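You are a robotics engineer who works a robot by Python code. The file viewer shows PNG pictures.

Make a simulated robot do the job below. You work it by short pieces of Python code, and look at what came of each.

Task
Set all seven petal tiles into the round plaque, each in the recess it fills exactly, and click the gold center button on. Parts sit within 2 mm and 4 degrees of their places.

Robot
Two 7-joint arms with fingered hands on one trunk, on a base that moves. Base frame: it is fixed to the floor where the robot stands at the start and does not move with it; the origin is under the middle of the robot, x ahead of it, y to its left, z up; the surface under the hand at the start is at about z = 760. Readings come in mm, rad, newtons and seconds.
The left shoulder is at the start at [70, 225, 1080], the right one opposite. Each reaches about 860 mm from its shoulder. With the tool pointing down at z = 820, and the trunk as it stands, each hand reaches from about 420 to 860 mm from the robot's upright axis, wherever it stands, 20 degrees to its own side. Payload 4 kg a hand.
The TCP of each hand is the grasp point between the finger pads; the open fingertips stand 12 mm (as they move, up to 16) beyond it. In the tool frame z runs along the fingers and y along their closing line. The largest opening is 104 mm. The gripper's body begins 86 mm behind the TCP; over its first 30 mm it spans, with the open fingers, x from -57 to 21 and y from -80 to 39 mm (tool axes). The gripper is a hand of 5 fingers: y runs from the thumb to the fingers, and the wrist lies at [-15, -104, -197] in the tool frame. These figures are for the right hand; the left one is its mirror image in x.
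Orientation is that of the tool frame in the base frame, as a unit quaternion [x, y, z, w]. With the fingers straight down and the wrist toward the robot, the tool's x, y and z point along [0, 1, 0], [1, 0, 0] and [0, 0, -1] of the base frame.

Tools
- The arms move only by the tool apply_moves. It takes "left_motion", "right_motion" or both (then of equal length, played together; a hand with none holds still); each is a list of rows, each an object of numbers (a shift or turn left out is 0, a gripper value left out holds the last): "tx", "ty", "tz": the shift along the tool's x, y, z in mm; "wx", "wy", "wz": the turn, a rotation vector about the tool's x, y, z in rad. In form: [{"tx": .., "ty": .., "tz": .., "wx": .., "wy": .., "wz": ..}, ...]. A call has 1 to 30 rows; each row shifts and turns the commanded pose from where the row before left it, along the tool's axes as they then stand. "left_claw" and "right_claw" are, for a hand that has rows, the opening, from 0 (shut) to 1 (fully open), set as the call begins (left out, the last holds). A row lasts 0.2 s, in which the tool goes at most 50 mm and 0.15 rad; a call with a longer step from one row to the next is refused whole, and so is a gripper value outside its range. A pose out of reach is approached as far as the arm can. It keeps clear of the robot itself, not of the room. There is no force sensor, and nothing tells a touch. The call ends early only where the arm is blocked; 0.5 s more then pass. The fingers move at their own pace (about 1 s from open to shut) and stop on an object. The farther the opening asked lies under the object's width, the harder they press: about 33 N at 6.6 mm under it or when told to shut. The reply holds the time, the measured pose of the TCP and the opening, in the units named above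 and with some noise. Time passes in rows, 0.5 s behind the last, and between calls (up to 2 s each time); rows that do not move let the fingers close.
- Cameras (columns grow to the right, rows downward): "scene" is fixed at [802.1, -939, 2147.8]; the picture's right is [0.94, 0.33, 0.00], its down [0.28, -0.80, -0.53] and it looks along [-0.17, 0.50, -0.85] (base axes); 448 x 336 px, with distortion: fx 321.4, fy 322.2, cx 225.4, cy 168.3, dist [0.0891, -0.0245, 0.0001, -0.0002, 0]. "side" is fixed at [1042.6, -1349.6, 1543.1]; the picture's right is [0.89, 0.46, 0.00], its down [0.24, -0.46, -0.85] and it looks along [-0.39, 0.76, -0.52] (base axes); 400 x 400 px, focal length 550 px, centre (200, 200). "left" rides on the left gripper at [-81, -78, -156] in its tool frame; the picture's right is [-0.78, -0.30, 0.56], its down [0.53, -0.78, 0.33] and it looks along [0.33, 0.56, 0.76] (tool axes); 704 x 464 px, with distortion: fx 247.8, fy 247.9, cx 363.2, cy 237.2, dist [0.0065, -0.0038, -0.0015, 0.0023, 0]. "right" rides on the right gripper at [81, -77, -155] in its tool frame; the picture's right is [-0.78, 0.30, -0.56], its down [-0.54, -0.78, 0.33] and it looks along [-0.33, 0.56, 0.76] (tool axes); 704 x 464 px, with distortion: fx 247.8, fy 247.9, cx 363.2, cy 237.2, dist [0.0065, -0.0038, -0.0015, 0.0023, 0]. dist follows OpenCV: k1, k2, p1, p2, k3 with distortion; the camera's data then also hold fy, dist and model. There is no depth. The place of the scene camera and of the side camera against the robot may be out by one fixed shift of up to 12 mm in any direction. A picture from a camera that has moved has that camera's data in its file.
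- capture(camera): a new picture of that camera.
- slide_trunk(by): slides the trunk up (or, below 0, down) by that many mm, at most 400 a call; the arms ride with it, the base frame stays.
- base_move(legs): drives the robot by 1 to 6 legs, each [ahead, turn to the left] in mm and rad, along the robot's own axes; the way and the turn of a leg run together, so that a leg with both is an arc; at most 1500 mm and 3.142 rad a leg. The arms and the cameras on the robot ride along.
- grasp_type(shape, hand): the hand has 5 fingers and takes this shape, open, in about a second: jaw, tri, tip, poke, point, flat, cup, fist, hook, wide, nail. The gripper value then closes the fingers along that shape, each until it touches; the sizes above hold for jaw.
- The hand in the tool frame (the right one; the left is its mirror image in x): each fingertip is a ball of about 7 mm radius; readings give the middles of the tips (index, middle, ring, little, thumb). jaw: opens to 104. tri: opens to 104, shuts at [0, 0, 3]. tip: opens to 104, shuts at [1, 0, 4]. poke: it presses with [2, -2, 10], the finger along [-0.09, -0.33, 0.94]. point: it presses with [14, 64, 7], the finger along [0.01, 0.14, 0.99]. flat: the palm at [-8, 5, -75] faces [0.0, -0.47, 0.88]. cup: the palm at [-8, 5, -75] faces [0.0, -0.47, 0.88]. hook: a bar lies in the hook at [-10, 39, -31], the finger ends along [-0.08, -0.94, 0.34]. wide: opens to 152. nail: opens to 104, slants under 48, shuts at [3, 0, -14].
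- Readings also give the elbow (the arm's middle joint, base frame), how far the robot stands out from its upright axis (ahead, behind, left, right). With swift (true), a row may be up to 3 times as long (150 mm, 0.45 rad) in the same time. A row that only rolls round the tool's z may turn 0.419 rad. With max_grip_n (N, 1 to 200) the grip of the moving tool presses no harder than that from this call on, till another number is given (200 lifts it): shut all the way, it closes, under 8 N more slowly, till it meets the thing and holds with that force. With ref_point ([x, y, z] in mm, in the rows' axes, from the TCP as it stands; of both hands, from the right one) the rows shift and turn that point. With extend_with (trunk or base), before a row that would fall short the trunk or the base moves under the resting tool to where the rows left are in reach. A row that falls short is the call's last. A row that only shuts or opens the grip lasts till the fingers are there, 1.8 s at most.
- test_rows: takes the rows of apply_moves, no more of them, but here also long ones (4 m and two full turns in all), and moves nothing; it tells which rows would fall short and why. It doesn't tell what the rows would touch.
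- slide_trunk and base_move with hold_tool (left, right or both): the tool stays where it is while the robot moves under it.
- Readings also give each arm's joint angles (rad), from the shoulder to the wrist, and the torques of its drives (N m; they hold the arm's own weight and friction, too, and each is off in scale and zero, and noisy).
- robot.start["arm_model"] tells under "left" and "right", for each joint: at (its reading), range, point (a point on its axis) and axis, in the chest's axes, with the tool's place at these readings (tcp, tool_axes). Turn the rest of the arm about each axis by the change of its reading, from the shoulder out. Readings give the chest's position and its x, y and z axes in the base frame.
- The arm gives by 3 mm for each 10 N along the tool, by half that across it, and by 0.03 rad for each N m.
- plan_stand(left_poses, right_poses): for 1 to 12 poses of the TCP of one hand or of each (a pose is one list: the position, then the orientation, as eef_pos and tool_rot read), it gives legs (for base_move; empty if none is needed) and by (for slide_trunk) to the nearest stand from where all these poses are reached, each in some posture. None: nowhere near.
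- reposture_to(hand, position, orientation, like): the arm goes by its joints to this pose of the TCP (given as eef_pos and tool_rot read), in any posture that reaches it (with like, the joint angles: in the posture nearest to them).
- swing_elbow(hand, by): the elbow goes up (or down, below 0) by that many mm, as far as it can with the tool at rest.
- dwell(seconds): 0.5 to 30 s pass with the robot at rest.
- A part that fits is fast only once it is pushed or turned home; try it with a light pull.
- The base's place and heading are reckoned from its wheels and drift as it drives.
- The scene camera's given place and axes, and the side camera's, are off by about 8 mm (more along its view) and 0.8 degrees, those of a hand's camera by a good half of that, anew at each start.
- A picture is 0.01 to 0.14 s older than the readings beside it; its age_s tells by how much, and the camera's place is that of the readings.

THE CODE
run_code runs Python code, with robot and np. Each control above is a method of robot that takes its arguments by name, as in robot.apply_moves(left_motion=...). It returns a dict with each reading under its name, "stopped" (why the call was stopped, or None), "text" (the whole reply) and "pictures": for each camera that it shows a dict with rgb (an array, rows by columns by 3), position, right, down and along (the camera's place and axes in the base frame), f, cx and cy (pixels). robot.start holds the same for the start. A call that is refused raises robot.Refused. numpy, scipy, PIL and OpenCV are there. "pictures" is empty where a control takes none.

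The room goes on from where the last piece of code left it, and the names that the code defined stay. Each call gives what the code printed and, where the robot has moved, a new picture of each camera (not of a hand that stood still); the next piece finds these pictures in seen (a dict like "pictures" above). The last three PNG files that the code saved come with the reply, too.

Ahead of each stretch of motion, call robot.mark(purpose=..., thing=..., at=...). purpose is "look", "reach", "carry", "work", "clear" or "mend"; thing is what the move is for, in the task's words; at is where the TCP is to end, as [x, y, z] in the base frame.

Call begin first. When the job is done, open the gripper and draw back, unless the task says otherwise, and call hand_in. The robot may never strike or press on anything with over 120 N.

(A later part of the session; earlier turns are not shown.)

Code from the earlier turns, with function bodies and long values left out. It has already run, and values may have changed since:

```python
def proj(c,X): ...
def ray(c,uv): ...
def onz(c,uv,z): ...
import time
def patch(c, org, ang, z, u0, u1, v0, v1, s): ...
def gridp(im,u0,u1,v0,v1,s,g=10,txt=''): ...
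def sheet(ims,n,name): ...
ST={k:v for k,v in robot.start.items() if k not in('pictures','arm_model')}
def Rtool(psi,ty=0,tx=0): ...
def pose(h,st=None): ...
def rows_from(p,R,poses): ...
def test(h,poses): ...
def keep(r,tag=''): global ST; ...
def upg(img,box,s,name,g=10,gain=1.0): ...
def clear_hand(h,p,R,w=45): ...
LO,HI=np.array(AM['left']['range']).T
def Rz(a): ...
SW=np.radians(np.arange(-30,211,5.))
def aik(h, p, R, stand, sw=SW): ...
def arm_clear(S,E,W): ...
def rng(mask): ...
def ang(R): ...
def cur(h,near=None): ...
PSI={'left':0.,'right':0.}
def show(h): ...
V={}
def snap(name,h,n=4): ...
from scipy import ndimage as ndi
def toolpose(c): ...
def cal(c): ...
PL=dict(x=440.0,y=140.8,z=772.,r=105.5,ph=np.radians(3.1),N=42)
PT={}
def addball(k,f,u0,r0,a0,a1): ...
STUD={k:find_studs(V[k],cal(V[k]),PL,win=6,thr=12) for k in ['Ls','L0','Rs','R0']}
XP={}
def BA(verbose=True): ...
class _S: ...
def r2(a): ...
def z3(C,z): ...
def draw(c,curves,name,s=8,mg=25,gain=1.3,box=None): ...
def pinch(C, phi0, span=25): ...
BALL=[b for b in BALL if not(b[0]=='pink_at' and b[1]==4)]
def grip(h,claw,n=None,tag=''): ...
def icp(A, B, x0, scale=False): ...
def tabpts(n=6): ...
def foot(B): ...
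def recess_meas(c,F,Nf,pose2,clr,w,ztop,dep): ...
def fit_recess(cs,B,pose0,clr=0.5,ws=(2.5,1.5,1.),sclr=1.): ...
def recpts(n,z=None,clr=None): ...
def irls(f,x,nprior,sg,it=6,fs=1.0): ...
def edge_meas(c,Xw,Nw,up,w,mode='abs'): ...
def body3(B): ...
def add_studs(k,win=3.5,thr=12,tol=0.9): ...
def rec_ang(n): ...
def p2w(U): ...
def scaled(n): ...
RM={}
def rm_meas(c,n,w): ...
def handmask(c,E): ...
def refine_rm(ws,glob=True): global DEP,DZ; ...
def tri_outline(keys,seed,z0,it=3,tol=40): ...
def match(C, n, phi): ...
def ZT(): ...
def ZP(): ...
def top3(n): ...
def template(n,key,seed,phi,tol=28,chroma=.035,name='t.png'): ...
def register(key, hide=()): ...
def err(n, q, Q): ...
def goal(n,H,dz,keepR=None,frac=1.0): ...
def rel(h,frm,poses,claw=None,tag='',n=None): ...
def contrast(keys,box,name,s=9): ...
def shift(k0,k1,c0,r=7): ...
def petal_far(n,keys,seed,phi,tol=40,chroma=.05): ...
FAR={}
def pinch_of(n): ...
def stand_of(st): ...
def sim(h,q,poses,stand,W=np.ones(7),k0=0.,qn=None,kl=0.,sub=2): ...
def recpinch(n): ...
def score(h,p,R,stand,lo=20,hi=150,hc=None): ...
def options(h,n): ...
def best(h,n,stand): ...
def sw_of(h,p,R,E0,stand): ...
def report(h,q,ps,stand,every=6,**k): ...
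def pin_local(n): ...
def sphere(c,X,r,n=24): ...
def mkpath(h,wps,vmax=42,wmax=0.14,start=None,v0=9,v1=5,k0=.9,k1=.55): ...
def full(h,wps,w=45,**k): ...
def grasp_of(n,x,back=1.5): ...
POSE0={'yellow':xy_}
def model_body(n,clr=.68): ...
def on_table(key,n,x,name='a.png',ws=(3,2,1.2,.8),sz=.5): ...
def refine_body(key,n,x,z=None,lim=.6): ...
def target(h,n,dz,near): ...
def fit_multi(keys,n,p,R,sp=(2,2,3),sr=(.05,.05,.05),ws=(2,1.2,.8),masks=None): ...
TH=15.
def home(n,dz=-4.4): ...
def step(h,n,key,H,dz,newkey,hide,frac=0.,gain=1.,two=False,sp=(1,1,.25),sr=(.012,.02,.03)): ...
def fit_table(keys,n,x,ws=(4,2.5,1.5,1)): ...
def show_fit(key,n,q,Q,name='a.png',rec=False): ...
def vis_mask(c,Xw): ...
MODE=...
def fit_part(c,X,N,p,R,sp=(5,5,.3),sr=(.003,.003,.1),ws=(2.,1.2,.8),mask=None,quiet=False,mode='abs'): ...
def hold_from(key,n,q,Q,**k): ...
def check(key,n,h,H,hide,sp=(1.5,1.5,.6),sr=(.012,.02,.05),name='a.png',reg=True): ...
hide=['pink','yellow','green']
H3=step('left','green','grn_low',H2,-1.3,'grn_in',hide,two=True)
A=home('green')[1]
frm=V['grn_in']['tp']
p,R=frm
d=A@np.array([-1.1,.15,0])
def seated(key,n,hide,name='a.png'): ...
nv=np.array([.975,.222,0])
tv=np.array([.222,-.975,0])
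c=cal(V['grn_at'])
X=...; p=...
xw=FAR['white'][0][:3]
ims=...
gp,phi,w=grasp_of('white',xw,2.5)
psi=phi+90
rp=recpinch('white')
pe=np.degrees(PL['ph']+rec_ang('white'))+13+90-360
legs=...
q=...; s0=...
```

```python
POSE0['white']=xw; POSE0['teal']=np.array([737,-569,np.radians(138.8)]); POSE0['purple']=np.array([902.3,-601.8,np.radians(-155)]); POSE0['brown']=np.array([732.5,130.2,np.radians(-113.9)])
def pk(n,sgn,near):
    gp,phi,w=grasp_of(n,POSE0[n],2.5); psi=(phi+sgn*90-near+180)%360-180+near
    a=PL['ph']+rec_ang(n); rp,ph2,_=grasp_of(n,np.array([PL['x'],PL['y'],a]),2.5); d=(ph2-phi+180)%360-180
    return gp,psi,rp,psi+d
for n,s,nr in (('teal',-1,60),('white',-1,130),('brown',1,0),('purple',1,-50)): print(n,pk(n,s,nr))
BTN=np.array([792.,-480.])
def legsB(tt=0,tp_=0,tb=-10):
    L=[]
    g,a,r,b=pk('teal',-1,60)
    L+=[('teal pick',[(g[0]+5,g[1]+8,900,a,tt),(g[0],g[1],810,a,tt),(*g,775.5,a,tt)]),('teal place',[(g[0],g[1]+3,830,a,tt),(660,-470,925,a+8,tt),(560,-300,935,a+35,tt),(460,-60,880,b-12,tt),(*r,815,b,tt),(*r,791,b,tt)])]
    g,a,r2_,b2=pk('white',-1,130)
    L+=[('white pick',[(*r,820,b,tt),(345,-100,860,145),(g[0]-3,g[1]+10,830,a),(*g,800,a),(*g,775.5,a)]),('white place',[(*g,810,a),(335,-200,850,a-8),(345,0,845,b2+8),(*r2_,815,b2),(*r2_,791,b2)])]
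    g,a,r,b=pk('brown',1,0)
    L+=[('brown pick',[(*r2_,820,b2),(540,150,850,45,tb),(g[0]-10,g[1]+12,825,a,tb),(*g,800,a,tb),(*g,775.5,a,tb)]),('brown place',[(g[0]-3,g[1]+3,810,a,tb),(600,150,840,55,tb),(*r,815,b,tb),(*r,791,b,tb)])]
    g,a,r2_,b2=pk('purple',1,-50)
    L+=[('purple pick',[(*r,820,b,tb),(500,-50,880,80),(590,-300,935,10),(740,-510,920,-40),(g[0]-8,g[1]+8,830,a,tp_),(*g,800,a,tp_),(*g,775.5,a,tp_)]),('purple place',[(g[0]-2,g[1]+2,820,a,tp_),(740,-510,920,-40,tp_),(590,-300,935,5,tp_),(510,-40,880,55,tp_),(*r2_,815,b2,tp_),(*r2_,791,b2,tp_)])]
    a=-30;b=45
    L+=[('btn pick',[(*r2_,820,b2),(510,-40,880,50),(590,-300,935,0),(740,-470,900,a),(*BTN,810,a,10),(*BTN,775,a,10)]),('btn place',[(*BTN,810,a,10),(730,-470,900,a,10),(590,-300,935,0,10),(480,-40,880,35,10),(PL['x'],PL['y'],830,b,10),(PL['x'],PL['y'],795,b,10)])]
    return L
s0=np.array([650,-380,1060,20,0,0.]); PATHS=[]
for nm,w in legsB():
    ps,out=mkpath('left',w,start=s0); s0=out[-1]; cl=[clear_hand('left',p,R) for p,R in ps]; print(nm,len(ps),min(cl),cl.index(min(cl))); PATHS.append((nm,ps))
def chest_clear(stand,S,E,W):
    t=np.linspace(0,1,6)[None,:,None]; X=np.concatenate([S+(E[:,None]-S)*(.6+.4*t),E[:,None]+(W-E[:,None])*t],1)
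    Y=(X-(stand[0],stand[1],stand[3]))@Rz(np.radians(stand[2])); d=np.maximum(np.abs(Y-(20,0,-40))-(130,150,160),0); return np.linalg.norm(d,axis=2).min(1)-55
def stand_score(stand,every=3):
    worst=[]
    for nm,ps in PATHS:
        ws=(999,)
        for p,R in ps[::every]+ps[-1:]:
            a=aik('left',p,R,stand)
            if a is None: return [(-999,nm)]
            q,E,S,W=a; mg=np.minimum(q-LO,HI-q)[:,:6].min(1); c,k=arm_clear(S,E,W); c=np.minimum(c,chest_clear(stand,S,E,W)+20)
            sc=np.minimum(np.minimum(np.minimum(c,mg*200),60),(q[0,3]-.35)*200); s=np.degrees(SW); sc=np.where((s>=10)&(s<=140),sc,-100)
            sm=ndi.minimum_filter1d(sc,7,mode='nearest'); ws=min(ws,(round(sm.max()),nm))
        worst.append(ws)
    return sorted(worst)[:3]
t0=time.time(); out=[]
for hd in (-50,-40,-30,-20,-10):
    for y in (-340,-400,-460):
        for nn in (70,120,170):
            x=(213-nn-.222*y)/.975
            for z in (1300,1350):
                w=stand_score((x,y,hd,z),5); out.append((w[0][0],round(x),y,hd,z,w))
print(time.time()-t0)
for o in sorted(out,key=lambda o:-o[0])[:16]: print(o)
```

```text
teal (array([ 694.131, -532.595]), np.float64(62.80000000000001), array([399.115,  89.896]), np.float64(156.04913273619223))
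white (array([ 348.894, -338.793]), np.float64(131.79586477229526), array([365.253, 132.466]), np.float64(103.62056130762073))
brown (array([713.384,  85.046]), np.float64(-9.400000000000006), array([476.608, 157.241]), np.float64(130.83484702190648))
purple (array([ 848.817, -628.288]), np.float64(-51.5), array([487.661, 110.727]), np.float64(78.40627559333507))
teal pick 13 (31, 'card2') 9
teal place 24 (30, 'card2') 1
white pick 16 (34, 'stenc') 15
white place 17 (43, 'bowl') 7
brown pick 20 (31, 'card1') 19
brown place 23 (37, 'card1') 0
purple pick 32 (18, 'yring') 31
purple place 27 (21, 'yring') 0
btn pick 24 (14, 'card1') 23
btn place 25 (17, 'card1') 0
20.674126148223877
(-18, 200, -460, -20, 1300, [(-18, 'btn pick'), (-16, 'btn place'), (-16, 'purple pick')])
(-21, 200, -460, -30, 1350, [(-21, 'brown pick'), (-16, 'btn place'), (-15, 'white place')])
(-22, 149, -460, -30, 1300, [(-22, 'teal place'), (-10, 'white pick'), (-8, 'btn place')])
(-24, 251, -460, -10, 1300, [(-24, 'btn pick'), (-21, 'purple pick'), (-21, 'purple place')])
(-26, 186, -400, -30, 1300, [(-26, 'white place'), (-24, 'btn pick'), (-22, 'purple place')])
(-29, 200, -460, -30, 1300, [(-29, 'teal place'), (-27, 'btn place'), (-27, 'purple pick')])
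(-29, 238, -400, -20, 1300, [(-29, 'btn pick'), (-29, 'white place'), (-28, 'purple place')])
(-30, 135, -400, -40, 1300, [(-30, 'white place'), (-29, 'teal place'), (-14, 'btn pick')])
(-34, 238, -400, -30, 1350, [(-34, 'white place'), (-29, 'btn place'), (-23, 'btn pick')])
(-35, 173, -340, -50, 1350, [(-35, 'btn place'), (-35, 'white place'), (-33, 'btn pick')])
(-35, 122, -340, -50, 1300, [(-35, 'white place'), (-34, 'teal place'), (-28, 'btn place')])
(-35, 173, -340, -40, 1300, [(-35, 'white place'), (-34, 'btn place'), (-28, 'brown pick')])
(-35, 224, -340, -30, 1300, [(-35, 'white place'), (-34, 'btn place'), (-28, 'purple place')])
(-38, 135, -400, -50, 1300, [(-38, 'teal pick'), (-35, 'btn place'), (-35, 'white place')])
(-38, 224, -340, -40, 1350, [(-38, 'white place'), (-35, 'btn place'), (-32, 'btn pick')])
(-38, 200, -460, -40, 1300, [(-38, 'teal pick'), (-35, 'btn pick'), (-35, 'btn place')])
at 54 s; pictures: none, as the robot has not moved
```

```python
def pose_score(p,R,stand,h='left',win=7):
    a=aik(h,p,R,stand)
    if a is None: return (-999,0,'far')
    q,E,S,W=a; M=np.minimum(q-LO,HI-q)[:,:6]*200; c,k=arm_clear(S,E,W); ch=chest_clear(stand,S,E,W)+20
    A=np.c_[M,c,ch,np.full(len(c),(q[0,3]-.35)*200),np.full(len(c),60)]; sc=A.min(1); s=np.degrees(SW); sc=np.where((s>=0)&(s<=150),sc,-100)
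    sm=ndi.minimum_filter1d(sc,win,mode='nearest'); i=sm.argmax(); j=i-win//2+sc[max(0,i-win//2):i+win//2+1].argmin()
    lab=['J1','J2','J3','J4','J5','J6',str(k[j]),'chest','straight','ok'][A[j].argmin()]; return (round(sm[i]),rng(sc>20),lab)
KEY={}
for n,s,nr,t in (('teal',-1,60,0),('white',-1,130,0),('brown',1,0,-10),('purple',1,-50,0)):
    g,a,r,b=pk(n,s,nr); KEY[n+' pick']=[((*g,775.5),Rtool(a,t))]; KEY[n+' place']=[((*r,791),Rtool(b,t))]
KEY['btn pick']=[((*BTN,775),Rtool(a,t)) for a in range(-60,91,15) for t in (-10,0,10) if clear_hand('left',(*BTN,775),Rtool(a,t))[0]>=18]
print([(round(ang(R)[0]),round(ang(R)[1]),clear_hand('left',p,R)) for p,R in KEY['btn pick']])
out=[]
for hd in (-50,-40,-30,-20,-10,0):
    for y in (-340,-400,-460,-520):
        for nn in (70,120,170,220):
            x=(213-nn-.222*y)/.975
            for z in (1260,1300,1350):
                w={k:max(pose_score(p,R,(x,y,hd,z)) for p,R in v[::2]) for k,v in KEY.items()}
                out.append((min(v[0] for v in w.values()),min(v[0] for k,v in w.items() if 'white' not in k),round(x),y,hd,z,w))
for o in sorted(out,key=lambda o:-o[0])[:6]: print(o)
print()
for o in sorted(out,key=lambda o:-o[1])[:6]: print(o)
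```

```text
[(-15, 10, (29, 'card1')), (0, 0, (20, 'card1')), (0, 10, (41, 'card1')), (15, 0, (28, 'card1')), (15, 10, (40, 'yring')), (30, 0, (33, 'yring')), (30, 10, (31, 'yring')), (45, -10, (24, 'card1')), (45, 0, (26, 'yring')), (45, 10, (24, 'yring')), (60, -10, (19, 'yring')), (60, 0, (19, 'yring'))]
(39, 39, 265, -520, 0, 1300, {'teal pick': (39, [(50, 120)], 'card2'), 'teal place': (60, [(0, 145)], 'ok'), 'white pick': (40, [(40, 85)], 'J6'), 'white place': (60, [(0, 100)], 'ok'), 'brown pick': (47, [(0, 115)], 'straight'), 'brown place': (60, [(0, 150)], 'ok'), 'purple pick': (47, [(20, 130)], 'card1'), 'purple place': (60, [(0, 130), (145, 150)], 'ok'), 'btn pick': (60, [(25, 125)], 'ok')})
(34, 34, 251, -460, -10, 1300, {'teal pick': (42, [(40, 125)], 'card2'), 'teal place': (34, [(0, 105)], 'J1'), 'white pick': (51, [(30, 85)], 'J3'), 'white place': (41, [(0, 5), (15, 90)], 'chest'), 'brown pick': (60, [(0, 120), (150, 150)], 'ok'), 'brown place': (60, [(0, 120)], 'ok'), 'purple pick': (41, [(10, 130)], 'card1'), 'purple place': (60, [(0, 100)], 'ok'), 'btn pick': (60, [(20, 125)], 'ok')})
(34, 34, 265, -520, -10, 1300, {'teal pick': (45, [(60, 125)], 'card2'), 'teal place': (48, [(0, 105)], 'J6'), 'white pick': (48, [(25, 75)], 'J6'), 'white place': (60, [(0, 90)], 'ok'), 'brown pick': (60, [(0, 115)], 'straight'), 'brown place': (60, [(0, 115)], 'ok'), 'purple pick': (34, [(10, 130)], 'card1'), 'purple place': (60, [(0, 95)], 'ok'), 'btn pick': (60, [(5, 125)], 'ok')})
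(33, 41, 251, -460, -20, 1350, {'teal pick': (43, [(35, 120)], 'card2'), 'teal place': (60, [(0, 110)], 'ok'), 'white pick': (54, [(0, 80)], 'stenc'), 'white place': (33, [(0, 95)], 'J1'), 'brown pick': (60, [(0, 115), (150, 150)], 'ok'), 'brown place': (60, [(0, 120)], 'ok'), 'purple pick': (41, [(0, 130)], 'card1'), 'purple place': (50, [(0, 100)], 'chest'), 'btn pick': (60, [(5, 125)], 'ok')})
(32, 32, 265, -520, -20, 1300, {'teal pick': (46, [(70, 125)], 'card2'), 'teal place': (58, [(0, 95)], 'J6'), 'white pick': (54, [(0, 65)], 'stenc'), 'white place': (50, [(0, 85)], 'chest'), 'brown pick': (50, [(0, 115)], 'straight'), 'brown place': (60, [(0, 95)], 'ok'), 'purple pick': (32, [(0, 55), (105, 130)], 'card1'), 'purple place': (60, [(0, 90)], 'ok'), 'btn pick': (60, [(0, 125)], 'card1')})
(32, 32, 265, -520, 0, 1260, {'teal pick': (38, [(70, 125)], 'J6'), 'teal place': (32, [(0, 20), (70, 115)], 'J1'), 'white pick': (36, [(45, 85)], 'J6'), 'white place': (60, [(0, 90)], 'ok'), 'brown pick': (60, [(0, 120)], 'ok'), 'brown place': (60, [(0, 130)], 'ok'), 'purple pick': (37, [(20, 130)], 'card1'), 'purple place': (60, [(0, 100)], 'ok'), 'btn pick': (60, [(30, 130)], 'ok')})

(25, 41, 200, -460, -30, 1300, {'teal pick': (44, [(60, 130)], 'card2'), 'teal place': (45, [(0, 90)], 'J6'), 'white pick': (54, [(25, 90)], 'stenc'), 'white place': (25, [(0, 85)], 'chest'), 'brown pick': (60, [(0, 115)], 'ok'), 'brown place': (60, [(0, 95)], 'ok'), 'purple pick': (41, [(0, 135)], 'card1'), 'purple place': (47, [(0, 85)], 'chest'), 'btn pick': (60, [(0, 130)], 'ok')})
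(33, 41, 251, -460, -20, 1350, {'teal pick': (43, [(35, 120)], 'card2'), 'teal place': (60, [(0, 110)], 'ok'), 'white pick': (54, [(0, 80)], 'stenc'), 'white place': (33, [(0, 95)], 'J1'), 'brown pick': (60, [(0, 115), (150, 150)], 'ok'), 'brown place': (60, [(0, 120)], 'ok'), 'purple pick': (41, [(0, 130)], 'card1'), 'purple place': (50, [(0, 100)], 'chest'), 'btn pick': (60, [(5, 125)], 'ok')})
(39, 39, 265, -520, 0, 1300, {'teal pick': (39, [(50, 120)], 'card2'), 'teal place': (60, [(0, 145)], 'ok'), 'white pick': (40, [(40, 85)], 'J6'), 'white place': (60, [(0, 100)], 'ok'), 'brown pick': (47, [(0, 115)], 'straight'), 'brown place': (60, [(0, 150)], 'ok'), 'purple pick': (47, [(20, 130)], 'card1'), 'purple place': (60, [(0, 130), (145, 150)], 'ok'), 'btn pick': (60, [(25, 125)], 'ok')})
(24, 35, 200, -460, -40, 1300, {'teal pick': (46, [(65, 130)], 'card2'), 'teal place': (57, [(0, 85)], 'chest'), 'white pick': (54, [(5, 85)], 'stenc'), 'white place': (24, [(0, 30), (80, 85)], 'chest'), 'brown pick': (41, [(0, 115)], 'straight'), 'brown place': (60, [(0, 90)], 'ok'), 'purple pick': (38, [(0, 70), (95, 135)], 'card1'), 'purple place': (35, [(0, 85)], 'chest'), 'btn pick': (60, [(0, 130)], 'ok')})
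(20, 34, 251, -460, -30, 1350, {'teal pick': (46, [(25, 125)], 'card2'), 'teal place': (55, [(0, 100)], 'J1'), 'white pick': (54, [(0, 70)], 'stenc'), 'white place': (20, [(0, 30), (70, 95)], 'chest'), 'brown pick': (53, [(0, 115)], 'straight'), 'brown place': (60, [(0, 105)], 'ok'), 'purple pick': (36, [(0, 135)], 'chest'), 'purple place': (34, [(0, 95)], 'chest'), 'btn pick': (60, [(0, 130)], 'ok')})
(34, 34, 251, -460, -10, 1300, {'teal pick': (42, [(40, 125)], 'card2'), 'teal place': (34, [(0, 105)], 'J1'), 'white pick': (51, [(30, 85)], 'J3'), 'white place': (41, [(0, 5), (15, 90)], 'chest'), 'brown pick': (60, [(0, 120), (150, 150)], 'ok'), 'brown place': (60, [(0, 120)], 'ok'), 'purple pick': (41, [(10, 130)], 'card1'), 'purple place': (60, [(0, 100)], 'ok'), 'btn pick': (60, [(20, 125)], 'ok')})
at 54 s; pictures: none, as the robot has not moved
```

```python
def legsB(tt=0,tp_=0,tb=-10):
    L=[]
    g,a,r,b=pk('teal',-1,60)
    L+=[('teal pick',[(g[0]+8,g[1]+12,900,a-4,tt),(g[0],g[1],810,a,tt),(*g,775.5,a,tt)]),('teal place',[(g[0],g[1]+3,820,a,tt),(672,-460,880,a+5,tt),(630,-300,885,a+30,tt),(530,-60,865,b-22,tt),(r[0]+10,r[1]-10,820,b,tt),(*r,810,b,tt),(*r,791,b,tt)])]
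    g,a,r2_,b2=pk('white',-1,130)
    L+=[('white pick',[(*r,820,b,tt),(350,-80,845,145),(g[0]-6,g[1]+14,825,a),(*g,800,a),(*g,775.5,a)]),('white place',[(*g,805,a),(338,-200,835,a-8),(348,0,835,b2+8),(*r2_,815,b2),(*r2_,791,b2)])]
    g,a,r,b=pk('brown',1,0)
    L+=[('brown pick',[(*r2_,820,b2),(540,150,845,45,tb),(g[0]-10,g[1]+12,825,a,tb),(*g,800,a,tb),(*g,775.5,a,tb)]),('brown place',[(g[0]-3,g[1]+3,810,a,tb),(600,150,835,55,tb),(*r,815,b,tb),(*r,791,b,tb)])]
    g,a,r2_,b2=pk('purple',1,-50)
    L+=[('purple pick',[(*r,820,b,tb),(530,-30,865,90),(625,-300,890,40),(700,-470,890,-5),(790,-580,860,-42),(g[0]-4,g[1]+4,820,a,tp_),(*g,800,a,tp_),(*g,775.5,a,tp_)]),('purple place',[(g[0]-2,g[1]+2,815,a,tp_),(790,-580,860,-42),(700,-470,890,-10,tp_),(625,-300,890,30,tp_),(535,-40,865,62,tp_),(*r2_,815,b2,tp_),(*r2_,791,b2,tp_)])]
    a=10;b=60
    L+=[('btn pick',[(*r2_,820,b2),(535,-40,865,65),(625,-300,890,40,4),(700,-470,885,18,8),(BTN[0]-8,BTN[1]-4,820,a,10),(*BTN,800,a,10),(*BTN,775,a,10)]),('btn place',[(*BTN,805,a,10),(700,-470,885,18,10),(625,-300,890,35,10),(530,-40,865,52,10),(PL['x'],PL['y'],830,b,10),(PL['x'],PL['y'],795,b,10)])]
    return L
def runB(stand,sw0,start,W=np.array([1,1,1,1,2,2,2.]),verbose=True):
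    s0=np.array(start,float); q=aik('left',s0[:3],Rtool(*s0[3:]),stand,np.radians([sw0]))[0][0]; allp=[]
    for nm,w in legsB():
        ps,out=mkpath('left',w,start=s0); s0=out[-1]; cl=[clear_hand('left',p,R) for p,R in ps]; allp.append(ps)
        if verbose: print(nm,len(ps),min(cl),cl.index(min(cl)),end='')
        o=sim('left',q,ps,stand,W=W); ch=min(chest_clear(stand,pts[1],pts[3][None],pts[5])[0] for _,pts in o); print(' chest',round(ch),end='')
        q=report('left',q,ps,stand,every=8,W=W)
    return allp
for st in [(235,-470,-15,1320),(250,-500,-5,1320)]:
    print(st); AP=runB(st,70,[660,-400,1050,25,0,0])
```

```text
(235, -470, -15, 1320)
teal pick 12 (31, 'card2') 7 chest 35   arm clearance (33, 'card2', 7) limit margin (np.float64(-0.24), 'J6', 2) swivel [70, 58, 58] q [ 0.73  0.05 -1.46  1.13  0.4  -1.81  2.52]
teal place 23 (30, 'card2') 1 chest 39   arm clearance (32, 'card2', 1) limit margin (np.float64(-0.33), 'J7', 15) swivel [58, 68, 142, 168] q [-0.04  1.56 -1.4   1.63  1.36 -0.79  3.21]
white pick 16 (25, 'bowl') 6 chest 33   arm clearance (54, 'stenc', 15) limit margin (np.float64(-1.09), 'J7', 11) swivel [170, 94, 26] q [ 0.1   0.57 -1.41  1.99  0.67 -1.87  4.01]
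white place 16 (35, 'bowl') 6 chest 37   arm clearance (68, 'stenc', 0) limit margin (np.float64(-1.07), 'J7', 1) swivel [26, 190, 196] q [-0.13  1.54 -1.63  1.73  0.2  -0.76  3.52]
brown pick 20 (31, 'card1') 19 chest 206   arm clearance (103, 'card1', 19) limit margin (np.float64(-1.54), 'J7', 17) swivel [196, 188, 148, 146] q [ 0.23  1.27 -1.32  0.78 -2.82 -0.61  4.54]
brown place 23 (37, 'card1') 0 chest 209   arm clearance (108, 'card1', 0) limit margin (np.float64(-1.53), 'J7', 0) swivel [146, 170, 168, 166] q [-0.04  1.53 -1.35  1.55  0.87 -0.81  3.25]
purple pick 30 (14, 'card1') 17 chest 54   arm clearance (43, 'card1', 27) limit margin (np.float64(-0.26), 'J7', 0) swivel [166, 120, 62, 68, 68] q [ 0.88  0.08 -1.36  0.68  1.   -0.49  0.02]
purple place 27 (15, 'card1') 9 chest 60   arm clearance (43, 'card1', 0) limit margin (np.float64(-0.09), 'J7', 23) swivel [68, 64, 118, 176, 176] q [-0.02  1.56 -1.51  1.73  0.1  -0.82  3.09]
btn pick 23 (21, 'card1') 15 chest 68   arm clearance (43, 'card2', 15) limit margin (np.float64(-0.09), 'J7', 0) swivel [176, 106, 56, 62] q [ 0.69  0.31 -1.33  1.26  0.11 -1.38  1.52]
btn place 24 (20, 'card1') 5 chest 74   arm clearance (42, 'card2', 5) limit margin (np.float64(-0.03), 'J7', 20) swivel [62, 66, 162, 192] q [-0.08  1.57 -1.62  1.71 -0.17 -0.83  3.03]
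(250, -500, -5, 1320)
teal pick 12 (31, 'card2') 7 chest 20   arm clearance (27, 'card2', 11) limit margin (np.float64(-0.2), 'J6', 2) swivel [70, 58, 58] q [ 0.73 -0.05 -1.54  1.1   0.36 -1.79  2.46]
teal place 23 (30, 'card2') 1 chest 24   arm clearance (29, 'card2', 0) limit margin (np.float64(-0.18), 'J6', 6) swivel [58, 66, 126, 150] q [ 0.12  1.5  -1.33  1.57  1.28 -1.02  3.08]
white pick 16 (25, 'bowl') 6 chest 33   arm clearance (54, 'stenc', 15) limit margin (np.float64(-0.95), 'J7', 11) swivel [150, 94, 26] q [ 0.13  0.58 -1.46  1.99  0.61 -1.93  3.88]
white place 16 (35, 'bowl') 6 chest 38   arm clearance (68, 'stenc', 0) limit margin (np.float64(-0.92), 'J7', 1) swivel [26, 170, 178] q [ 0.03  1.57 -1.57  1.69  0.31 -0.77  3.16]
brown pick 20 (31, 'card1') 19 chest 191   arm clearance (102, 'card1', 19) limit margin (np.float64(-1.83), 'J7', 16) swivel [178, 168, 128, 128] q [ 0.5   1.1  -1.34  0.59 -3.28 -0.7   4.77]
brown place 23 (37, 'card1') 0 chest 196   arm clearance (107, 'card1', 0) limit margin (np.float64(-1.84), 'J7', 2) swivel [128, 150, 150, 146] q [ 0.05  1.46 -1.18  1.48  0.83 -0.97  2.99]
purple pick 30 (14, 'card1') 17 chest 30   arm clearance (53, 'card1', 26) limit margin (np.float64(0.0), 'J7', 0) swivel [146, 108, 58, 64, 62] q [ 0.88 -0.1  -1.35  0.54  1.11 -0.49 -0.23]
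purple place 27 (15, 'card1') 9 chest 37   arm clearance (53, 'card1', 0) limit margin (np.float64(0.18), 'J4', 15) swivel [64, 60, 108, 158, 158] q [ 0.09  1.53 -1.4   1.68  0.19 -0.81  2.75]
btn pick 23 (21, 'card1') 15 chest 57   arm clearance (43, 'card2', 15) limit margin (np.float64(0.06), 'J6', 13) swivel [158, 98, 52, 58] q [ 0.7   0.19 -1.36  1.21  0.06 -1.33  1.43]
btn place 24 (20, 'card1') 5 chest 61   arm clearance (42, 'card2', 5) limit margin (np.float64(0.02), 'J6', 6) swivel [58, 62, 144, 172] q [ 0.04  1.57 -1.52  1.67 -0.08 -0.75  2.69]
at 54 s; pictures: none, as the robot has not moved
```

```python
def table(p,R,st,h='left',sws=(0,30,60,90,120,150)):
    a=aik(h,p,R,st,np.radians(sws))
    if a is None: print('   far'); return
    q,E,S,W=a; c,k=arm_clear(S,E,W); ch=chest_clear(st,S,E,W)
    for i,s in enumerate(sws): print('   ',s,q[i].round(2),E[i].round(),round(c[i]),k[i],'chest',round(ch[i]))
st=(235,-470,-15,1320)
g,a,r,b=pk('teal',-1,60); print('teal 62'); table((*g,775.5),Rtool(a),st); print(' place'); table((*r,791),Rtool(b),st)
g,a,r,b=pk('teal',1,-117); print('teal -117',[(t,clear_hand('left',(*g,775.5),Rtool(a,t))) for t in (-20,-15,-10,20,25)]); table((*g,775.5),Rtool(a,-18),st); print(' place'); table((*r,791),Rtool(b,-18),st)
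g,a,r,b=pk('brown',1,0); print('brown'); table((*g,775.5),Rtool(a,-10),st); print(' place'); table((*r,791),Rtool(b,-10),st)
g,a,r,b=pk('purple',1,-50); print('purple place'); table((*r,791),Rtool(b),st)
```

```text
teal 62
    0 [ 0.29 -0.21 -0.61  1.13 -0.59 -1.76  1.97] [ 444. -377. 1018.] -25 card2 chest -34
    30 [ 0.49 -0.03 -1.04  1.13 -0.09 -1.85  2.25] [ 512. -339. 1034.] 10 card2 chest 7
    60 [ 0.75  0.05 -1.49  1.13  0.43 -1.8   2.54] [ 578. -332. 1079.] 37 card2 chest 37
    90 [ 1.01  0.01 -1.95  1.13  0.9  -1.63  2.77] [ 624. -357. 1139.] 42 card2 chest 53
    120 [ 1.24 -0.14 -2.39  1.13  1.33 -1.37  2.89] [ 637. -407. 1200.] 40 card2 chest 53
    150 [ 1.38 -0.37 -2.8   1.13  1.77 -1.08  2.9 ] [ 614. -469. 1244.] 34 card2 chest 42
 place
    0 [-0.   -0.    1.44  1.63 -0.65 -1.61  1.52] [ 368. -253.  990.] 87 candle chest 32
    30 [-0.35  0.11  1.08  1.63 -0.25 -1.78  1.87] [ 275. -191. 1011.] 131 bowl chest 53
    60 [-0.65  0.34  0.77  1.63  0.18 -1.79  2.27] [ 224. -108. 1067.] 134 card1 chest 93
    90 [-0.9   0.63  0.52  1.63  0.59 -1.64  2.64] [ 226.  -25. 1144.] 134 card1 chest 142
    120 [-1.11  0.97  0.29  1.63  0.92 -1.37  2.92] [ 284.   35. 1222.] 134 card1 chest 185
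    150 [-1.27  1.33  0.06  1.63  1.2  -1.03  3.12] [ 379.   57. 1278.] 134 card1 chest 213
teal -117 [(-20, (31, 'yring')), (-15, (28, 'card1')), (-10, (17, 'card1')), (20, (12, 'stenc')), (25, (0, 'stenc'))]
    0 [ 0.57 -0.09 -0.14  0.75  0.63 -1.65 -1.57] [ 540. -352. 1054.] 6 card1 chest 11
    30 [ 0.64  0.08 -0.63  0.75  1.12 -1.5  -1.45] [ 567. -311. 1065.] -4 card1 chest 40
    60 [ 0.78  0.2  -1.14  0.75  1.6  -1.31 -1.4 ] [ 601. -287. 1094.] -9 card1 chest 65
    90 [ 0.97  0.23 -1.67  0.75  2.11 -1.12 -1.46] [ 633. -287. 1133.] -9 card1 chest 79
    120 [ 1.14  0.16 -2.2   0.75  2.67 -0.99 -1.62] [ 654. -311. 1172.] -3 card1 chest 82
    150 [ 1.26  0.02 -2.7   0.75 -2.99 -0.96 -1.86] [ 658. -352. 1201.] 7 card1 chest 73
 place
    0 [-0.16  0.45  1.92  0.96  0.48 -1.97 -1.87] [ 351. -103. 1035.] 87 glass chest 116
    30 [-0.41  0.41  1.56  0.96  1.   -1.8  -1.68] [ 286.  -96. 1049.] 87 glass chest 109
    60 [-0.66  0.45  1.2   0.96  1.47 -1.57 -1.6 ] [ 236.  -71. 1088.] 87 glass chest 117
    90 [-0.89  0.58  0.84  0.96  1.94 -1.32 -1.63] [ 217.  -33. 1140.] 87 glass chest 135
    120 [-1.07  0.76  0.48  0.96  2.45 -1.12 -1.79] [ 232.    6. 1193.] 87 glass chest 160
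    150 [-1.17  0.98  0.09  0.96  3.04 -1.03 -2.05] [ 278.   37. 1232.] 87 glass chest 185
brown
    0 [ 0.18  0.55  1.23  0.78  0.68 -1.3  -1.3 ] [ 463. -104. 1053.] 77 card1 chest 132
    30 [-0.02  0.64  0.86  0.78  1.12 -1.14 -1.16] [ 423.  -70. 1065.] 91 card1 chest 146
    60 [-0.18  0.79  0.47  0.78  1.58 -0.94 -1.11] [ 402.  -32. 1095.] 100 card1 chest 165
    90 [-0.25  0.98  0.05  0.78  2.11 -0.75 -1.19] [ 406.    1. 1137.] 104 card1 chest 185
    120 [-0.16  1.16 -0.53  0.78  2.79 -0.62 -1.44] [ 433.   20. 1179.] 105 card1 chest 200
    150 [ 0.31  1.27 -1.46  0.78 -2.72 -0.62 -1.79] [ 477.   19. 1210.] 103 card1 chest 206
 place
    0 [ 0.01  0.06  1.4   1.55 -0.55 -1.22  1.3 ] [ 377. -235.  992.] 89 candle chest 43
    30 [-0.32  0.18  1.05  1.55 -0.28 -1.37  1.65] [ 290. -174. 1012.] 118 card1 chest 65
    60 [-0.61  0.4   0.74  1.55  0.02 -1.42  2.03] [ 243.  -93. 1067.] 118 card1 chest 105
    90 [-0.85  0.69  0.48  1.55  0.32 -1.36  2.41] [ 249.  -16. 1142.] 118 card1 chest 150
    120 [-1.03  1.02  0.23  1.55  0.58 -1.19  2.76] [ 305.   38. 1217.] 118 card1 chest 190
    150 [-1.1   1.38 -0.09  1.55  0.79 -0.95  3.09] [ 396.   54. 1272.] 118 card1 chest 214
purple place
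    0 [-0.01 -0.1   1.52  1.73 -0.08 -0.99  0.13] [ 356. -284.  990.] 89 candle chest 12
    30 [-0.38 -0.01  1.14  1.73 -0.02 -1.01  0.62] [ 254. -227. 1010.] 131 bowl chest 29
    60 [-0.7   0.21  0.82  1.73  0.05 -1.    1.1 ] [ 193. -141. 1067.] 144 bowl chest 69
    90 [-0.96  0.51  0.55  1.73  0.1  -0.97  1.59] [ 190.  -50. 1143.] 144 bowl chest 122
    120 [-1.17  0.86  0.33  1.73  0.14 -0.92  2.1 ] [ 246.   23. 1220.] 144 bowl chest 172
    150 [-1.34  1.23  0.12  1.73  0.13 -0.86  2.62] [ 345.   57. 1276.] 144 bowl chest 207
at 54 s; pictures: none, as the robot has not moved
```

```python
stA=stand_of(ST)
for sg,nr in ((1,-48),(-1,132)):
    g,a,r,b=pk('white',sg,nr); print(a,b,clear_hand('right',(*g,775.5),Rtool(a)),clear_hand('right',(*r,791),Rtool(b)))
    table((*g,775.5),Rtool(a),stA,'right'); print(' place'); table((*r,791),Rtool(b),stA,'right')
    print(test('right',[((400,-280,960),Rtool(a/2)),((*g,850),Rtool(a)),((*g,776),Rtool(a)),((335,-200,850),Rtool(a)),((345,0,845),Rtool(b)),((*r,791),Rtool(b))])['text'].split('\n')[0])
```

```text
-48.20413522770474 -76.37943869237927 (67, 'stenc') (71, 'glass')
    0 [-0.37 -0.08  0.21  2.19 -0.37 -1.29  0.62] [ -30. -202.  916.] 98 table chest 6
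    30 [-0.4   0.37 -0.05  2.19 -0.25 -1.43  1.09] [ -32. -343.  939.] 121 table chest 91
    60 [-0.28  0.81 -0.39  2.19 -0.08 -1.52  1.56] [  22. -459. 1001.] 166 candle chest 123
    90 [ 0.27  1.15 -1.13  2.19  0.11 -1.51  2.04] [ 119. -519. 1086.] 166 candle chest 123
    120 [ 1.3   1.06 -2.33  2.19  0.27 -1.42  2.51] [ 233. -507. 1171.] 166 candle chest 123
    150 [ 1.66  0.67 -2.88  2.19  0.38 -1.26  2.97] [ 332. -427. 1234.] 166 candle chest 123
 place
    0 [ 0.35 -0.55 -0.96  1.03 -0.5  -2.12  2.23] [174. -40. 977.] 72 glass chest -55
    30 [ 0.6  -0.44 -1.3   1.03  0.12 -2.17  2.54] [239. -68. 994.] 72 glass chest -34
    60 [ 0.88 -0.42 -1.65  1.03  0.72 -2.06  2.82] [ 295.  -74. 1041.] 72 glass chest 0
    90 [ 1.14 -0.48 -2.    1.03  1.23 -1.84  2.98] [ 326.  -58. 1105.] 72 glass chest 18
    120 [ 1.38 -0.62 -2.33  1.03  1.69 -1.57  3.  ] [ 324.  -23. 1168.] 72 glass chest 17
    150 [ 1.58 -0.82 -2.66  1.03  2.15 -1.33  2.91] [ 289.   22. 1215.] 72 glass chest -4
right hand would fall short: row 5, 6 (row 5: joint 6, 7 at its end (1 is at the shoulder); short by 100.0 mm and 0.244 rad; no clear posture reaches the last pose from here; it does with the tool turned by [0.454, -0.279, 0.0] rad about the base axes; with extend_with the robot looks for a place from which the rows are in reach)
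131.79586477229526 103.62056130762073 (34, 'stenc') (134, 'glass')
    0 [ 0.21  0.11  0.46  1.58  0.33 -2.41 -2.59] [ 157. -269.  915.] 54 stenc chest 46
    30 [ 0.11  0.45  0.1   1.58  0.96 -2.17 -2.18] [ 123. -372.  939.] 54 stenc chest 108
    60 [ 0.16  0.81 -0.31  1.58  1.39 -1.82 -2.02] [ 125. -460. 1004.] 54 stenc chest 161
    90 [ 0.54  1.1  -1.01  1.58  1.75 -1.44 -2.02] [ 164. -512. 1094.] 54 stenc chest 192
    120 [ 1.35  1.1  -2.12  1.58  2.16 -1.08 -2.17] [ 228. -512. 1184.] 54 stenc chest 192
    150 [ 1.74  0.81 -2.83  1.58  2.73 -0.84 -2.53] [ 301. -461. 1250.] 54 stenc chest 169
 place
    0 [ 0.25 -0.19 -0.64  1.54  0.58 -1.55 -1.07] [ 165. -152.  922.] 104 table chest -28
    30 [ 0.51  0.05 -1.01  1.54  0.91 -1.3  -0.79] [ 239. -225.  947.] 116 bowl chest 23
    60 [ 0.84  0.17 -1.44  1.54  1.19 -0.97 -0.59] [ 316. -262. 1013.] 133 bowl chest 63
    90 [ 1.19  0.14 -1.88  1.54  1.48 -0.61 -0.47] [ 374. -253. 1103.] 155 bowl chest 82
    120 [ 1.5  -0.03 -2.29  1.54  1.97 -0.24 -0.61] [ 398. -199. 1193.] 160 bowl chest 75
    150 [ 1.72 -0.31 -2.64  1.54 -2.05 -0.22 -2.52] [ 381. -116. 1259.] 160 bowl chest 52
every row is in reach
at 54 s; pictures: scene, side
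```

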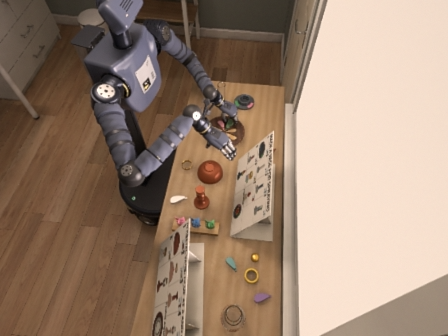

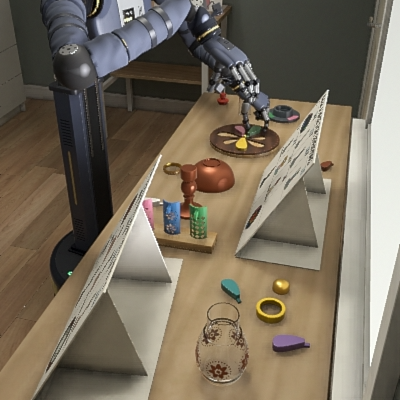

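```python
def go2(wl,wr,claws={},tag='',**k):
    P_={}; 
    for h,w in (('left',wl),('right',wr)):
        ps,out=mkpath(h,w,**k); P_[h]=(rows_from(*pose(h),ps),out)
    n=max(len(v[0]) for v in P_.values()); assert n<=30
    a={h+'_motion':v[0]+[dict(tx=0.)]*(n-len(v[0])) for h,v in P_.items()}
    t=robot.test_rows(**a)['text'].split('\n')[0]; print(t)
    if 'every row' not in t: return None
    a.update({h+'_claw':float(v) for h,v in claws.items()})
    r=keep(robot.apply_moves(**a),tag)
    if r['stopped']: print('STOPPED',r['stopped'])
    for h in P_: PSI[h]=P_[h][1][-1][3]; show(h)
    return r
g,a,rp,b=pk('white',-1,132); s0=cur('left',PSI['left'])
wl=[(s0[0],s0[1],825,s0[3],s0[4]),(450,225,930,3,5),(425,300,1000,8,0),(385,370,1020,10,0)]
wr=[(420,-265,985,60),(362,-318,895,118),(g[0],g[1],825,a)]
full('left',wl); full('right',wr,w=60)
robot.mark(purpose='reach',thing='white petal tile',at=[float(g[0]),float(g[1]),775.5])
keep(robot.grasp_type(shape='tip',hand='right'),'shape')
r=go2(wl,wr,{'right':.47},'pre white'); snap('wht_pre','right',8); snap('L1','left',4)
```

```text
12 rows; min clearance (90, 'glass') at row 6 | every row is in reach
   arm clearance (67, 'glass', 0) limit margin (np.float64(0.06), 'J4', 8) swivel [46, 56, 56] q [-0.22  1.01  0.46  2.46  0.89 -1.62  0.66]
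20 rows; min clearance (56, 'stenc') at row 19 | every row is in reach
   arm clearance (82, 'card2', 19) limit margin (np.float64(0.29), 'J4', 4) swivel [72, 86, 92, 96, 96] q [ 0.8   1.21 -1.26  1.7   1.89 -1.4  -1.98]
every row is in reach
t 58.9 left [ 386.1   368.3  1021.1     9.57    0.07   -0.09] grip 40.0 idx [-0.6 27.   3.5] thumb [  0.2 -27.    3. ] swivel 54 [233.] ['table'] q [-0.175, 0.963, 0.45, 2.457, 0.88, -1.665, 0.628] tau [3.82, 10.07, 5.55, 2.34, -0.45, 0.58, 0.05] chest [0.4, -0.4, 1230.9]
t 58.9 right [ 349.   -338.1   826.8   131.84   -0.15   -0.07] grip 48.4 idx [-0.2 30.9  4.9] thumb [  1.  -32.6   3.1] swivel 94 [82.] ['card2'] q [0.735, 1.204, -1.175, 1.695, 1.868, -1.428, -1.97] tau [8.52, 7.7, 5.87, 1.69, 0.61, -0.37, 0.15] chest [0.4, -0.4, 1230.9]
at 59 s; pictures: scene, right, left, side
```

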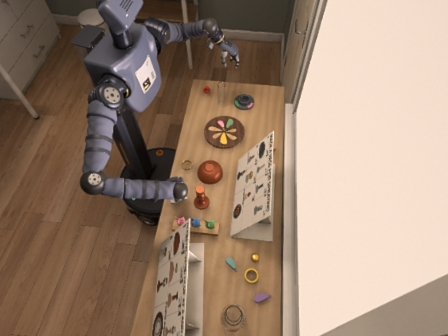

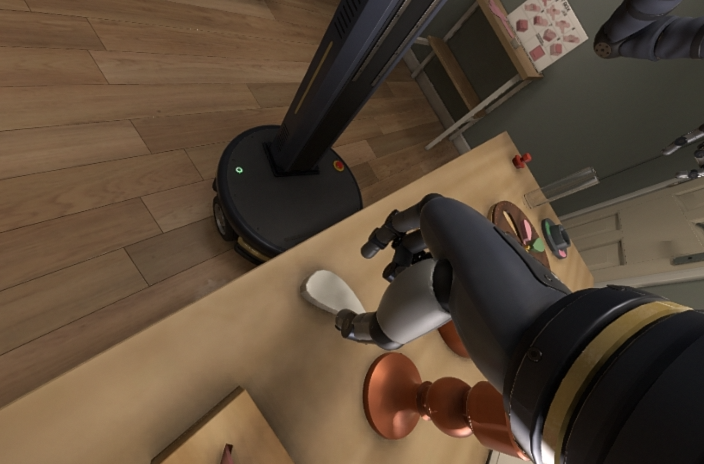

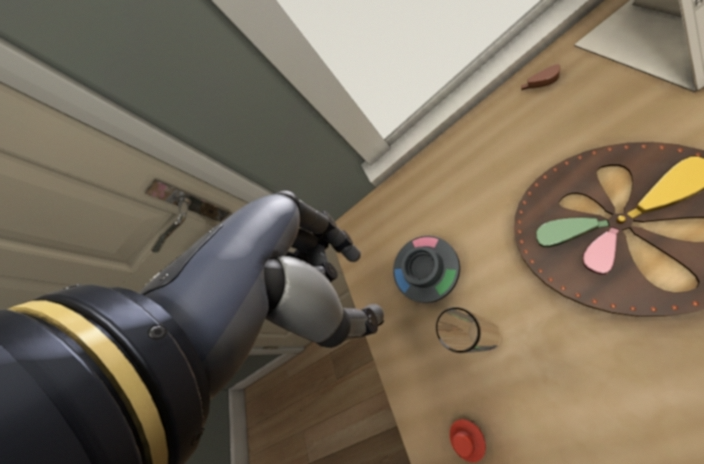

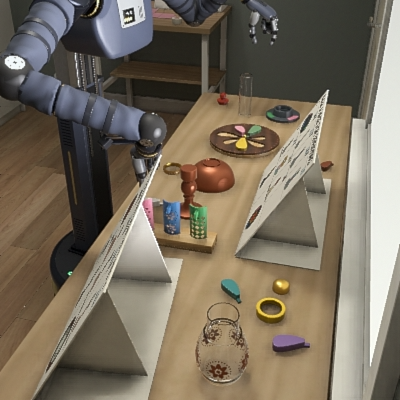

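```python
c=V['wht_pre']
ims=[upg(c['rgb'],(295,225,395,345),6,None,gain=1.5),upg(c['rgb'],(480,120,580,240),6,None,gain=1.3)]; sheet(ims,2,'a.png')
upg(V['L1']['rgb'],(380,200,520,464),4,'b.png',g=20)
print({n:proj(cal(c),XP[n]).round(1) for n in ('tF','holder','peg','candle')})
```

```text
{'tF': array([507.7, 130.4]), 'holder': array([565.8, 235.2]), 'peg': array([528.4, 247.9]), 'candle': array([516.8, 423.9])}
at 59 s; pictures: a.png, b.png
```

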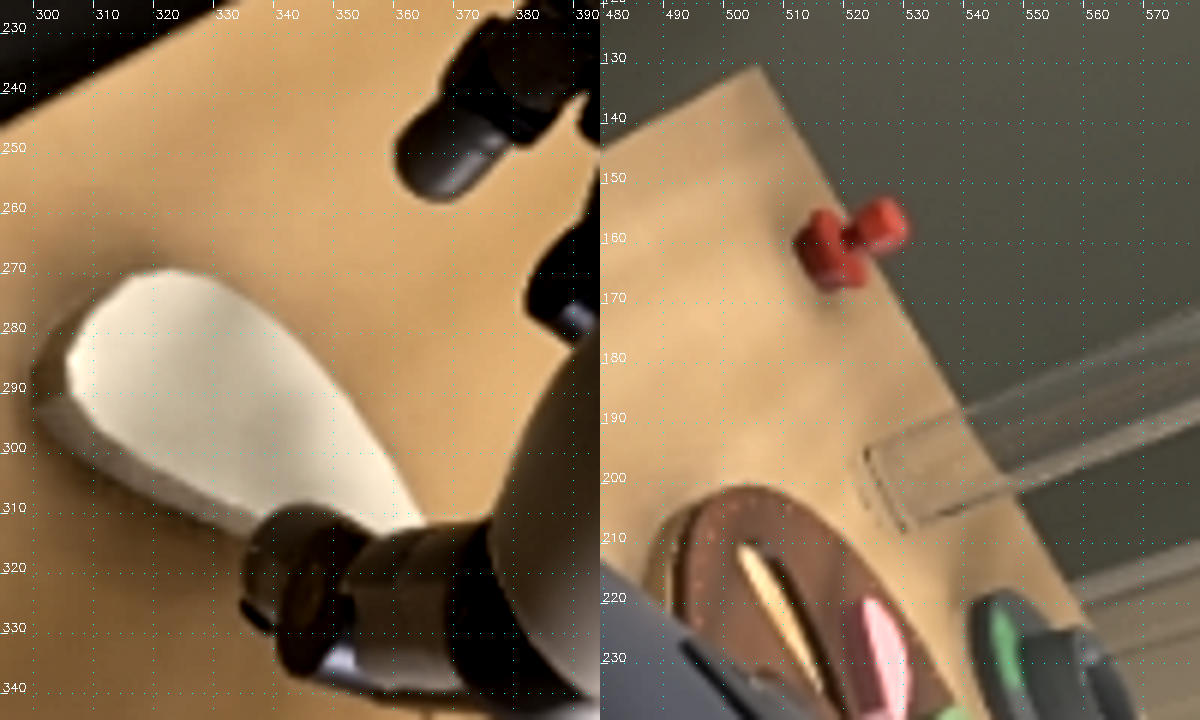

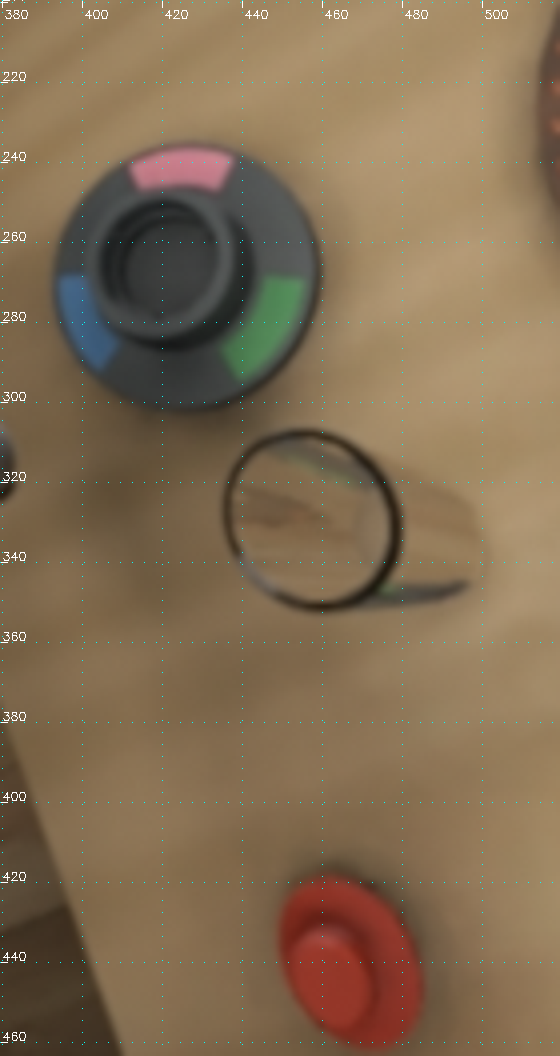

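```python
addball('wht_pre',0,(367.7,250.5),7.4,60,210); addball('wht_pre',4,(344,319),10,160,280)
V['wht_pre']['st']['right_fingertips'][0]=[0,31.3,4.0]; V['wht_pre']['st']['right_fingertips'][4]=[0.3,-32.2,3.2]
PT['tF']['wht_pre']=(506,130.3); PT['tF']['grn_at']=(446,25.5)
PT['gtop']={'L1':(457.5,329.5),'pink_hov':(126.5,227),'wht_pre':(593,176)}
PT['redtop']={'L1':(461.5,444.5),'pink_pre':(417.5,428.5),'wht_pre':(528.5,156.3)}
add_studs('L1',win=4); add_studs('grn_hov')
BA(); print(XP['gtop'],XP['redtop'])
x1=fit_table(['R0','R2'],'white',xw,ws=(2,1.5,1))
H,x=on_table('wht_pre','white',xw,name=None,sz=.3); tp,tR=V['wht_pre']['tp']; show_fit('wht_pre','white',tp+tR@H[0],tR@H[1])
```

```text
wht_pre 0 [367.984 250.611   7.711] 0.08
wht_pre 4 [345.963 319.528  11.115] 0.37
L1 29 studs rms 0.15 [ 0.757  2.272 -0.199 -0.001  0.002 -0.   ]
grn_hov 37 studs rms 0.27 [ 0.711  0.016  0.211 -0.001  0.004 -0.   ]
cost 333.6 n 1440
left [-4.5825, -4.7278, -4.606, 0.0078, -0.0031, 0.0009] ± [0.2074, 0.1952, 0.529, 0.0004, 0.0004, 0.0012]
right [6.1049, -5.8355, -8.7519, -0.0021, -0.0183, 0.0033] ± [0.7295, 0.6439, 0.6465, 0.0018, 0.0018, 0.0012]
pl [432.8925, 134.6427, 777.0303, 105.0831, 0.0536] ± [0.1649, 0.1637, 0.5812, 0.1073, 0.0012]
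zt [759.6182] ± [0.9965]
{'z_c1FL': 1.1, 'z_tF': 1.2, 'm_right': 1.9, 'v_L0': 1.2, 'v_grn_low': 1.3}
[345.013 335.135 908.082] [227.841 402.976 795.976]
white [ 406.1 -305. ] -151.1 ± [0.17  0.22  0.007]
  fit d [-0.62  2.46  0.08] [ 0.01 -0.01  0.47] ± [0.11 0.17 0.28] [0.11 0.11 0.29] mad 0.08 n 87 out 0
  pose [ 406.7 -301.9] -150.73 z 759.43 widest in tool [ 3.   1.9 66.8] phi -137.7
at 59 s; pictures: a.png
```

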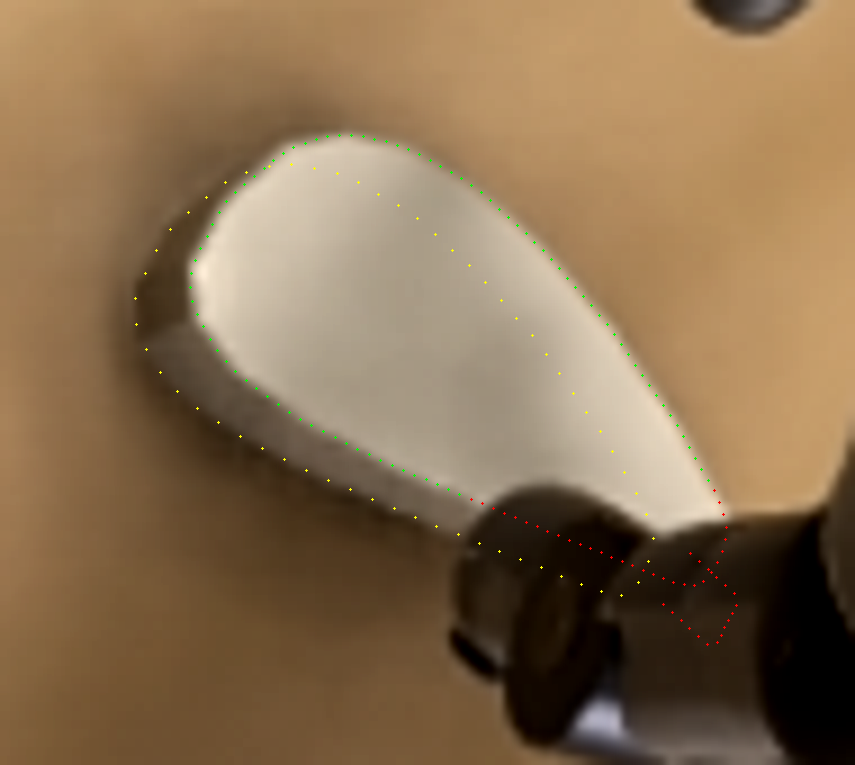

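```python
BALL=[b for b in BALL if not(b[0]=='wht_pre' and b[1]==4)]
def ptof(x,u): return np.r_[x[:2]+r2(x[2])@u,ZT()+TH]
for nm,u in (('w1',(30,0)),('w2',(45,1))):
    PT[nm]={k:proj(cal(V[k]),ptof(xx,u)) for k,xx in (('R0',x1),('R2',x1),('wht_pre',x))}
for k in ('grn_low','grn_in','grn_in2','yel_low','yel_low2','yel_in'): STUD.pop(k,None)
BA(); print(XP['w1'],XP['w2'],ZT()+TH)
x1=fit_table(['R0','R2'],'white',xw,ws=(2,1.5,1))
H,x=on_table('wht_pre','white',xw,name=None,sz=.3); H,x=on_table('wht_pre','white',x,name=None,sz=5); print(toolpose(V['wht_pre'])[0],V['wht_pre']['tp'][0])
```

```text
cost 176.8 n 968
left [-4.6461, -4.9535, -4.7952, 0.0071, -0.003, 0.0006] ± [0.2612, 0.2473, 0.561, 0.0005, 0.0006, 0.0011]
right [5.6902, -5.8628, -9.0819, -0.002, -0.0177, 0.003] ± [0.779, 0.7436, 0.6807, 0.002, 0.0018, 0.0011]
pl [432.802, 134.7161, 777.1576, 105.1163, 0.0539] ± [0.2091, 0.2175, 0.6197, 0.1122, 0.0011]
zt [759.8536] ± [1.0177]
{'z_tF': 1.2, 'p_gtop': 1.1, 'm_left': 1.1, 'm_right': 1.9}
[ 380.272 -318.161  777.235] [ 367.755 -326.251  777.244] 774.4575064242003
white [ 406.2 -305.1] -151.1 ± [0.169 0.219 0.007]
  fit d [-0.45  2.71  0.1 ] [ 0.01 -0.01  0.51] ± [0.11 0.17 0.28] [0.11 0.11 0.29] mad 0.09 n 87 out 0
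  pose [ 406.9 -301.6] -150.69 z 759.57 widest in tool [ 2.7  2.  66.7] phi -137.7
  fit d [ 0.08 -0.46  0.93] [ 0.   -0.02 -0.23] ± [0.13 0.45 0.8 ] [0.11 0.11 0.35] mad 0.07 n 88 out 0
  pose [ 407.1 -302.3] -150.92 z 760.40 widest in tool [ 3.   1.6 65.8] phi -137.9
[ 349.762 -337.798  826.019] [ 349.816 -337.777  826.254]
at 59 s; pictures: none, as the robot has not moved
```

```python
gp,phi,w=grasp_of('white',np.array([407,-301.9,np.radians(-150.8)]),2.5); psi=phi-90+360; gp=gp+1.0*np.array([np.cos(np.radians(psi)),np.sin(np.radians(psi))])
frm=V['wht_pre']['tp']; ps,out=mkpath('right',[(*gp,800,psi),(*gp,775.3,psi)],start=np.r_[frm[0],ang(frm[1])]); print(out.round(1))
r=rel('right',frm,ps,tag='at white'); snap('wht_at','right',8); print(toolpose(V['wht_at'])[0])
H,x=on_table('wht_at','white',x,name=None,sz=5); H,x=on_table('wht_at','white',x,name=None,sz=.5); tp,tR=toolpose(V['wht_at']); show_fit('wht_at','white',tp+tR@H[0],tR@H[1])
```

```text
[[ 348.4 -336.2  812.2  132.1   -0.1   -0. ]
 [ 347.9 -335.6  793.1  132.2    0.     0. ]
 [ 347.9 -335.6  781.8  132.2    0.     0. ]
 [ 347.9 -335.6  775.3  132.2    0.     0. ]]
t 60.1 right [ 347.1  -336.6   774.5   132.35    0.39   -0.27] grip 48.4 idx [-0.2 30.9  4.9] thumb [  1.  -32.6   3.1] swivel 96 [53.] ['stenc'] q [0.674, 1.122, -1.201, 1.583, 1.819, -1.377, -2.037] tau [8.11, 6.93, 5.19, 1.54, 0.54, -0.34, 0.11] chest [0.4, -0.3, 1230.9]
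[ 347.341 -336.887  774.342]
  fit d [-0.19 -1.09  1.16] [ 0.01 -0.02 -1.23] ± [0.1  0.34 0.51] [0.11 0.11 0.33] mad 0.18 n 81 out 3
  pose [ 407.4 -304.4] -152.15 z 760.63 widest in tool [ 2.1 -1.  13.7] phi -139.1
  fit d [-0.05  0.43  0.48] [0.03 0.   0.02] ± [0.1  0.25 0.36] [0.11 0.11 0.34] mad 0.16 n 81 out 2
  pose [ 407.4 -303.9] -152.13 z 759.95 widest in tool [ 1.8 -0.6 14.4] phi -139.1
at 60 s; pictures: scene, right, side, a.png
```

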